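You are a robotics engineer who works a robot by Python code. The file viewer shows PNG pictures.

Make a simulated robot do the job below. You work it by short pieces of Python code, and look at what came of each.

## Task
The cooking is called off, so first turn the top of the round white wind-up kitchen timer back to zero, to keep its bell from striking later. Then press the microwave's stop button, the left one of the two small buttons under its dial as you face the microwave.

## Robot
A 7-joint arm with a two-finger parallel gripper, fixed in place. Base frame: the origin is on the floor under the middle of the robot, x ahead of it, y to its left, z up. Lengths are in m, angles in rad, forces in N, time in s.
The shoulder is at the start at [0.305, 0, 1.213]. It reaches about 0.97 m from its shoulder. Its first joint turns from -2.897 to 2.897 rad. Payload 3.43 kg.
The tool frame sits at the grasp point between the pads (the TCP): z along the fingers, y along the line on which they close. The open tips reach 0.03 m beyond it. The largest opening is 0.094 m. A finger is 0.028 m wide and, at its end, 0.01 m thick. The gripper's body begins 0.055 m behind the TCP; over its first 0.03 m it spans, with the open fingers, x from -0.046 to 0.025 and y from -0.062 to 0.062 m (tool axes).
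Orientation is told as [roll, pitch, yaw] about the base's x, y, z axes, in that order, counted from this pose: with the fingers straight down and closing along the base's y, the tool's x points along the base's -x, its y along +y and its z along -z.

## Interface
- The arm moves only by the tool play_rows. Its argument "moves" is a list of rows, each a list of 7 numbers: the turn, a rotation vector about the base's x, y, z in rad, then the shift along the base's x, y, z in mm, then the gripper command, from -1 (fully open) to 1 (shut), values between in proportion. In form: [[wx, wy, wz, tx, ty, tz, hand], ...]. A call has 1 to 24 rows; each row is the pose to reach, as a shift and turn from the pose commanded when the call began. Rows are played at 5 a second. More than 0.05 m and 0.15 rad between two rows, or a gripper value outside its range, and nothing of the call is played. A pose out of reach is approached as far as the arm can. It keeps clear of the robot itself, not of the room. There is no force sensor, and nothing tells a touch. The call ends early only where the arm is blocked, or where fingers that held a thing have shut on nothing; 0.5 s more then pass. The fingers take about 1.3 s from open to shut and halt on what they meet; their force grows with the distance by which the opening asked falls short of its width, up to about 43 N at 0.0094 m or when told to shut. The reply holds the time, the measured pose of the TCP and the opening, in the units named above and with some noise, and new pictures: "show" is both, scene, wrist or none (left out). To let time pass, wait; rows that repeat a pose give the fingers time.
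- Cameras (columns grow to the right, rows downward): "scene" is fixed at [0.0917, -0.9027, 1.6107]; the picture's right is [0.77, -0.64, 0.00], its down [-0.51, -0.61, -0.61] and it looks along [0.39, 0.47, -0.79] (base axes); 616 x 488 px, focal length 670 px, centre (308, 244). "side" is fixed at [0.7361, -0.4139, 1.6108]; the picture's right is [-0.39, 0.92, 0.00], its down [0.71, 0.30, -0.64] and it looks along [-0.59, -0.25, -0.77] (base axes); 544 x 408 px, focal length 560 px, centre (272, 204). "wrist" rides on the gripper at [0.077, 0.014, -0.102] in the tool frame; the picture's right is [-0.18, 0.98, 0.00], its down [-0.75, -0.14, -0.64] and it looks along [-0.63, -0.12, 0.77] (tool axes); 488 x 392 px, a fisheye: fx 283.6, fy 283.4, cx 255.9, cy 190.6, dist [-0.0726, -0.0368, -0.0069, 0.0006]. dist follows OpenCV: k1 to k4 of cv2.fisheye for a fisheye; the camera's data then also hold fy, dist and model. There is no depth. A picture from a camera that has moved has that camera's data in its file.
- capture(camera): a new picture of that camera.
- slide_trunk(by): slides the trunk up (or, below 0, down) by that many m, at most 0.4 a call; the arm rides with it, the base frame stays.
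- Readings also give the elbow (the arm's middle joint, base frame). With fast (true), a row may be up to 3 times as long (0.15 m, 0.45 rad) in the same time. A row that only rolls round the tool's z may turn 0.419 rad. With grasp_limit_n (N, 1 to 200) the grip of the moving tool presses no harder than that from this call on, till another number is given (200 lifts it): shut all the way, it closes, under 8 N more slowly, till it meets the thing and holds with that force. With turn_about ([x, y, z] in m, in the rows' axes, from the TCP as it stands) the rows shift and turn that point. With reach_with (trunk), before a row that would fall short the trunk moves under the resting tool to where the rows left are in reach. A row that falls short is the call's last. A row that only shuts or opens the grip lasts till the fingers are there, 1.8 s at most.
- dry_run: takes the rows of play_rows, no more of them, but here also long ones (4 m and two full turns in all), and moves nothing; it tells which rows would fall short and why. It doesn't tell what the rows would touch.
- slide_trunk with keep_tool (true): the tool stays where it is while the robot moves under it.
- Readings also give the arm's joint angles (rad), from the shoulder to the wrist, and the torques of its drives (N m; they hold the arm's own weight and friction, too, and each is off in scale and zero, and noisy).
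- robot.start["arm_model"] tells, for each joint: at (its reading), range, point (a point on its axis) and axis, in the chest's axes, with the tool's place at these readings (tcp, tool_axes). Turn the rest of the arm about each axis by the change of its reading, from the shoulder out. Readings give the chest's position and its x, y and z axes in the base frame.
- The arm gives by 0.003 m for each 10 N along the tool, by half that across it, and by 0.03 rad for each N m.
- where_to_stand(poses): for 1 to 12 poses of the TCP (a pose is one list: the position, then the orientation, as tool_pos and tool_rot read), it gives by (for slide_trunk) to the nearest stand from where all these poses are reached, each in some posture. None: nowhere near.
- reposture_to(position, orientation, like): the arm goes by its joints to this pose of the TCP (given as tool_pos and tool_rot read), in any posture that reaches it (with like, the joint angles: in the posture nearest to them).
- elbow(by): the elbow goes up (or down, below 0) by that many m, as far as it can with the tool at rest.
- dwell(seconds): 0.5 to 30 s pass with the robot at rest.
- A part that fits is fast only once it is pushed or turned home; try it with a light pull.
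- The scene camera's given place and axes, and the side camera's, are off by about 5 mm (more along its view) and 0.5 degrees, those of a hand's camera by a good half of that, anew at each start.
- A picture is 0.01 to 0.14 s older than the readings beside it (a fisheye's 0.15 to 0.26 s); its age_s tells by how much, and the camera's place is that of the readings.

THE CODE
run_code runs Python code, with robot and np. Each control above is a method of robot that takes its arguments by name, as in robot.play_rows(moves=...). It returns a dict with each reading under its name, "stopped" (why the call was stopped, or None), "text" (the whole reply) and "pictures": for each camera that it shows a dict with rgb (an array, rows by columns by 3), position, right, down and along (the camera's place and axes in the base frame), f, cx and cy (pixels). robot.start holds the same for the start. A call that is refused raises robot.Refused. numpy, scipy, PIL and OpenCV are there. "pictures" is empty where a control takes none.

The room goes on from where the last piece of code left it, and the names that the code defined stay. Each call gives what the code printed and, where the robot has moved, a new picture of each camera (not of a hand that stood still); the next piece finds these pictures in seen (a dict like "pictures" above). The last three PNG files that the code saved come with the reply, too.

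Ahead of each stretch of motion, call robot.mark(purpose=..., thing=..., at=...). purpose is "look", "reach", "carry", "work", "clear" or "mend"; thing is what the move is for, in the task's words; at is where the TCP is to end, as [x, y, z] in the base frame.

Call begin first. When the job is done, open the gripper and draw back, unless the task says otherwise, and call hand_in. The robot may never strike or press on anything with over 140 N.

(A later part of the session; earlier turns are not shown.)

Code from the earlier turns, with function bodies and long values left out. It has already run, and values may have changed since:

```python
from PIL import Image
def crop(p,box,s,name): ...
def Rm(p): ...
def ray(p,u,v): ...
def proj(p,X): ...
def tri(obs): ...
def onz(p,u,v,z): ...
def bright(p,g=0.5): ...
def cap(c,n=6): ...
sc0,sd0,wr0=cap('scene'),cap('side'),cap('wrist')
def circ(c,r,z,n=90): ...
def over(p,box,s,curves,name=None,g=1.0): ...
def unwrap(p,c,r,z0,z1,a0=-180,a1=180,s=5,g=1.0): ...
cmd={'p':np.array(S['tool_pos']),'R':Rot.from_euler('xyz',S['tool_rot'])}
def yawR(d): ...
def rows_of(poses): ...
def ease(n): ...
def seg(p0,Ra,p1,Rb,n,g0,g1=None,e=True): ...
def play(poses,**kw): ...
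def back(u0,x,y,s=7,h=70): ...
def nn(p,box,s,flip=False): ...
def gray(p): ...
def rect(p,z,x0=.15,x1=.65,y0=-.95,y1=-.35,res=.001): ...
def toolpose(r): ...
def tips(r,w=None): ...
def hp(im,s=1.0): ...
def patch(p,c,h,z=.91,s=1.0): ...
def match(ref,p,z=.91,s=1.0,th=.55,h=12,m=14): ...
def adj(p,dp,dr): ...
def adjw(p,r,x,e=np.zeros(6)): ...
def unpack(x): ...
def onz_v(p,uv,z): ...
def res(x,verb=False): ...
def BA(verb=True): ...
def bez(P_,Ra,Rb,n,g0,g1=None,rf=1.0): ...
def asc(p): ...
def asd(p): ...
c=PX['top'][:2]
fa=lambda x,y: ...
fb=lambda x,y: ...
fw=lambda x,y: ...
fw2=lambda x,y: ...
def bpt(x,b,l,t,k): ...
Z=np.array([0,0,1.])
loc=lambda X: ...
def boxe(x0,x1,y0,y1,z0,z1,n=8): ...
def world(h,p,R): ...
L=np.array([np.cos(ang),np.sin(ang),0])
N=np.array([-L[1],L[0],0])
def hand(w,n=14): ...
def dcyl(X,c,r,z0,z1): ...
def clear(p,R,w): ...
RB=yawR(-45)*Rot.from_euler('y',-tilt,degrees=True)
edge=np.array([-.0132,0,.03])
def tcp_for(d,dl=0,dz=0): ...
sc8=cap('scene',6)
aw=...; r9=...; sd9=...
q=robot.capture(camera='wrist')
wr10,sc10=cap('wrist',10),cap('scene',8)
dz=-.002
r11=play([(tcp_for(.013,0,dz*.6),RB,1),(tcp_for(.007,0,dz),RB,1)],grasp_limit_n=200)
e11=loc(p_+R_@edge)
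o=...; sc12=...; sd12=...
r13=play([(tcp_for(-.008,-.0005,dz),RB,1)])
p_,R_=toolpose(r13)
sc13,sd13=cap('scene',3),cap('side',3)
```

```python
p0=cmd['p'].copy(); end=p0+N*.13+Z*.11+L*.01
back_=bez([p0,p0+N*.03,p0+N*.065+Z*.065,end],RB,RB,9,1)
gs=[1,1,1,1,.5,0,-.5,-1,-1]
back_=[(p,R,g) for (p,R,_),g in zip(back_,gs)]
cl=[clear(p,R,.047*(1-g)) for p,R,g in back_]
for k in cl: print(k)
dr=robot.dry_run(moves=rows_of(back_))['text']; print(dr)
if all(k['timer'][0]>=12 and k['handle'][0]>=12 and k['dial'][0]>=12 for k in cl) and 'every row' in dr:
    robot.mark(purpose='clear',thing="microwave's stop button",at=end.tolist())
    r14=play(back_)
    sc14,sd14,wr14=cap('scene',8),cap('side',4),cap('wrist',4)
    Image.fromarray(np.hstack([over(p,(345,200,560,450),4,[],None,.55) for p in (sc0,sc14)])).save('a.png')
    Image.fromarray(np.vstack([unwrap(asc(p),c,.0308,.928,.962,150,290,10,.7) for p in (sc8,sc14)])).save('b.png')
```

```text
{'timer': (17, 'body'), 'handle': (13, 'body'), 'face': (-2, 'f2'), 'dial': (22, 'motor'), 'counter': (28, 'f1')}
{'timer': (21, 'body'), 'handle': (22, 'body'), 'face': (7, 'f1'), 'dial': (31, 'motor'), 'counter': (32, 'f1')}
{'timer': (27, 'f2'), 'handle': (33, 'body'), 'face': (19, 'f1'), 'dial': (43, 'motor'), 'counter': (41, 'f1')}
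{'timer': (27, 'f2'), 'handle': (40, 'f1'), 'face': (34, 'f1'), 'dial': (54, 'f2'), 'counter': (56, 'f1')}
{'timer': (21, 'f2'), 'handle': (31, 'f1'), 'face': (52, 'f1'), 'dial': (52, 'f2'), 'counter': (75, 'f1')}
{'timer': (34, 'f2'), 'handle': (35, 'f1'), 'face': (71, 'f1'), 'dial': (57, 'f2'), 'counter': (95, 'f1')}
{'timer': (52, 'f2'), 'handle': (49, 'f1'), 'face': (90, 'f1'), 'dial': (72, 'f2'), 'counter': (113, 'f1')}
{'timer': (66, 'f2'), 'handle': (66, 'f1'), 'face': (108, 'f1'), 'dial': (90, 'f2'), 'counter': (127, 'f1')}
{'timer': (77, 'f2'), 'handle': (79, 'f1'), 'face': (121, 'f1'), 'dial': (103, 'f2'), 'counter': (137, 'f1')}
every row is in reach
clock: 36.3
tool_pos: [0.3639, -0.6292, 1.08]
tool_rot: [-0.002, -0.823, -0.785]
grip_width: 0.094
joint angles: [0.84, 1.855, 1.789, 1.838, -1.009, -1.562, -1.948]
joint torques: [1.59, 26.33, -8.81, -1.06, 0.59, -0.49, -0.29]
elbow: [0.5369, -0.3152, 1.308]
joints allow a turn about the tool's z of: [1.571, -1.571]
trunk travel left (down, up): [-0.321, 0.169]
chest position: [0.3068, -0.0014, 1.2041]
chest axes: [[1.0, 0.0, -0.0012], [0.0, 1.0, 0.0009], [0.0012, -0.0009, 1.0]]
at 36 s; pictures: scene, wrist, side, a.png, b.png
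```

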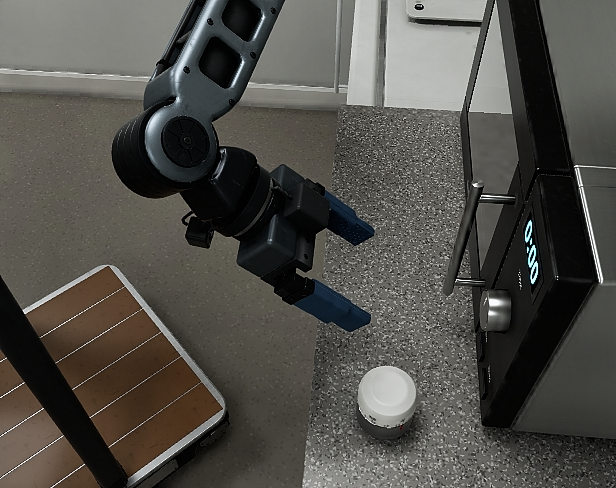

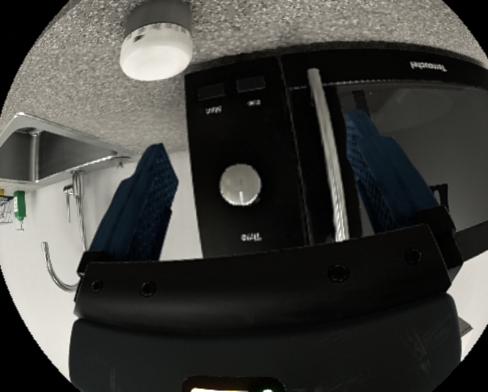

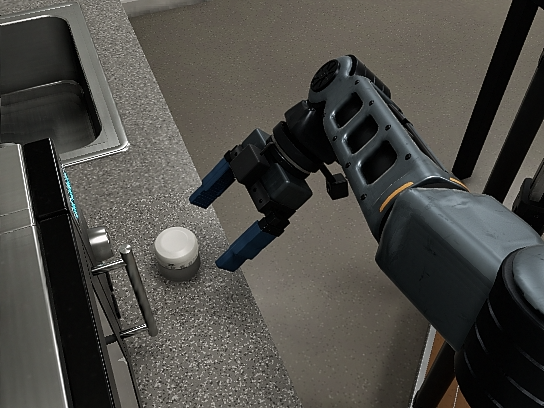

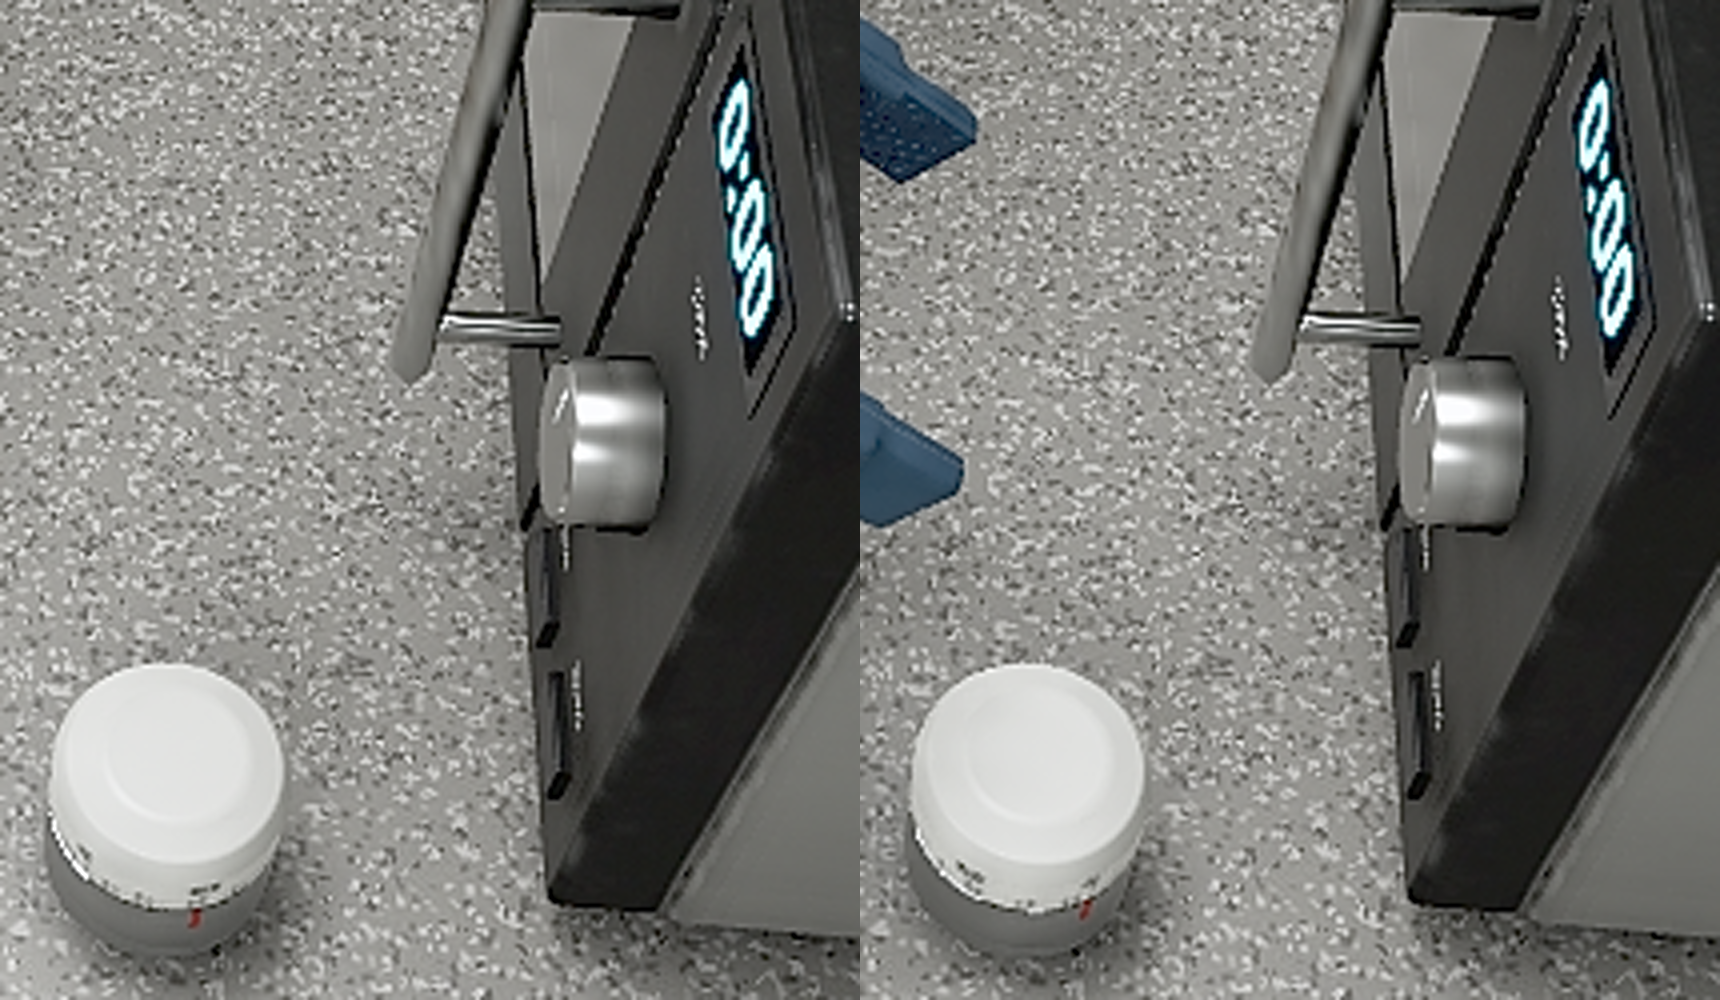

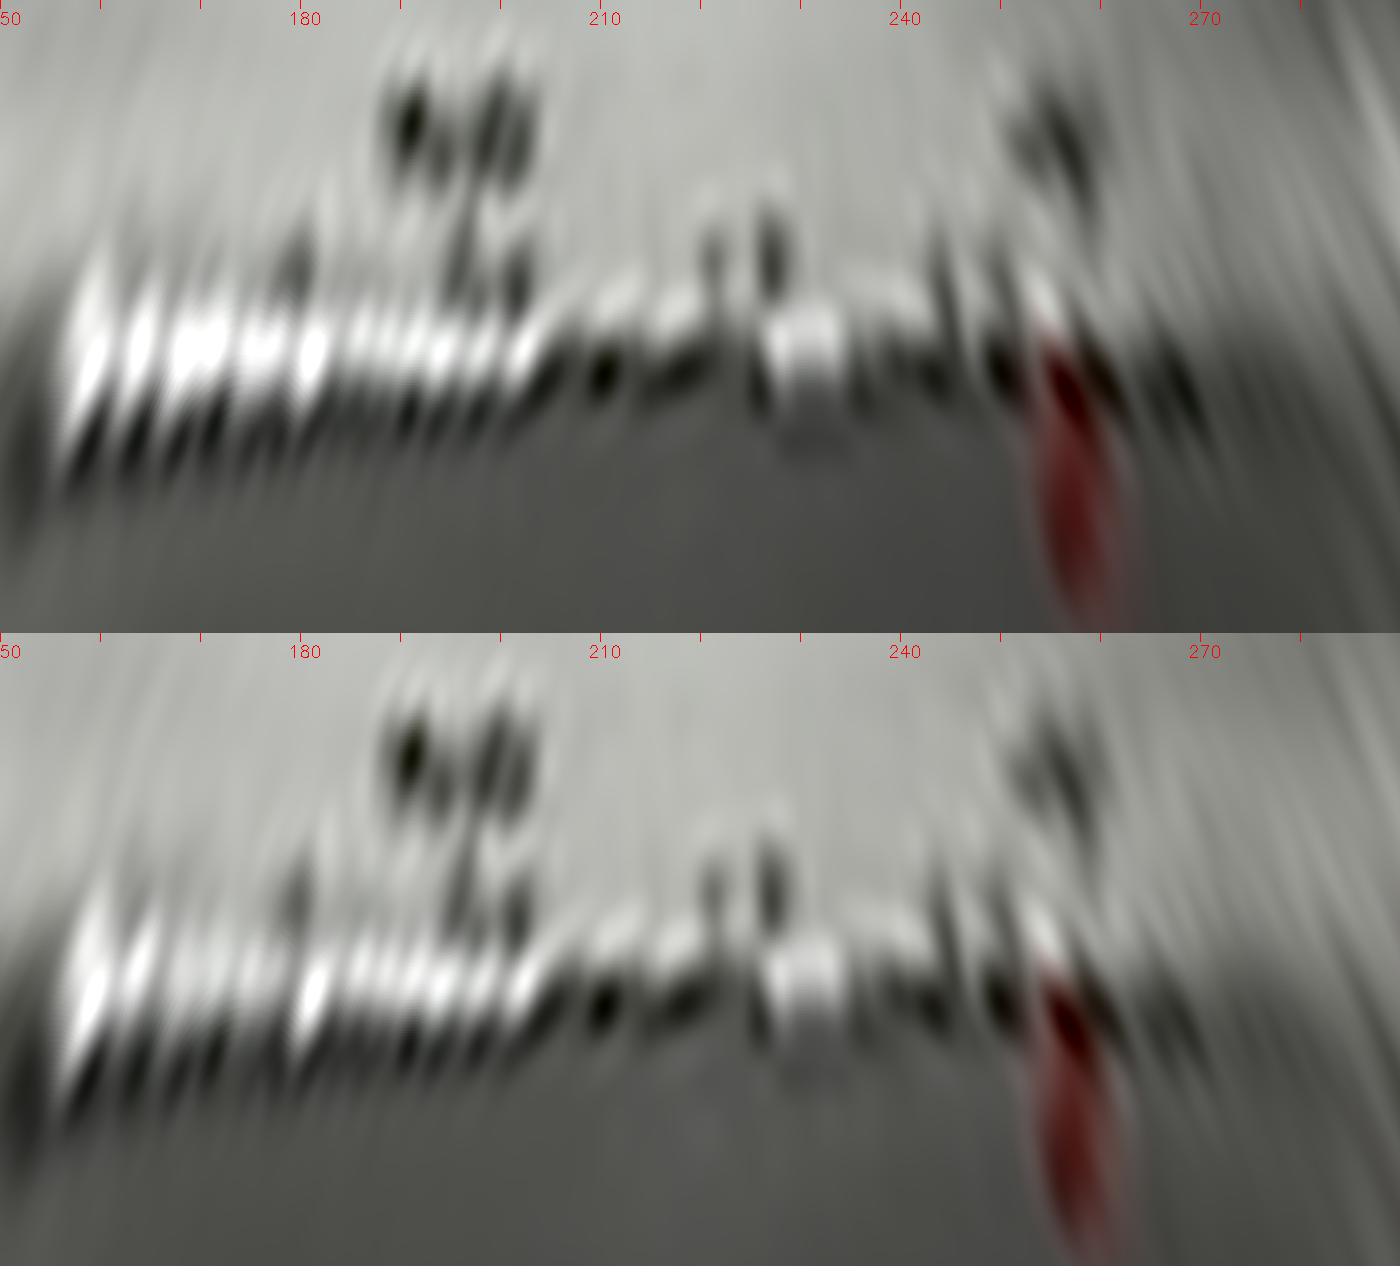

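Request:
hand_in()

```text
Handed in.
```

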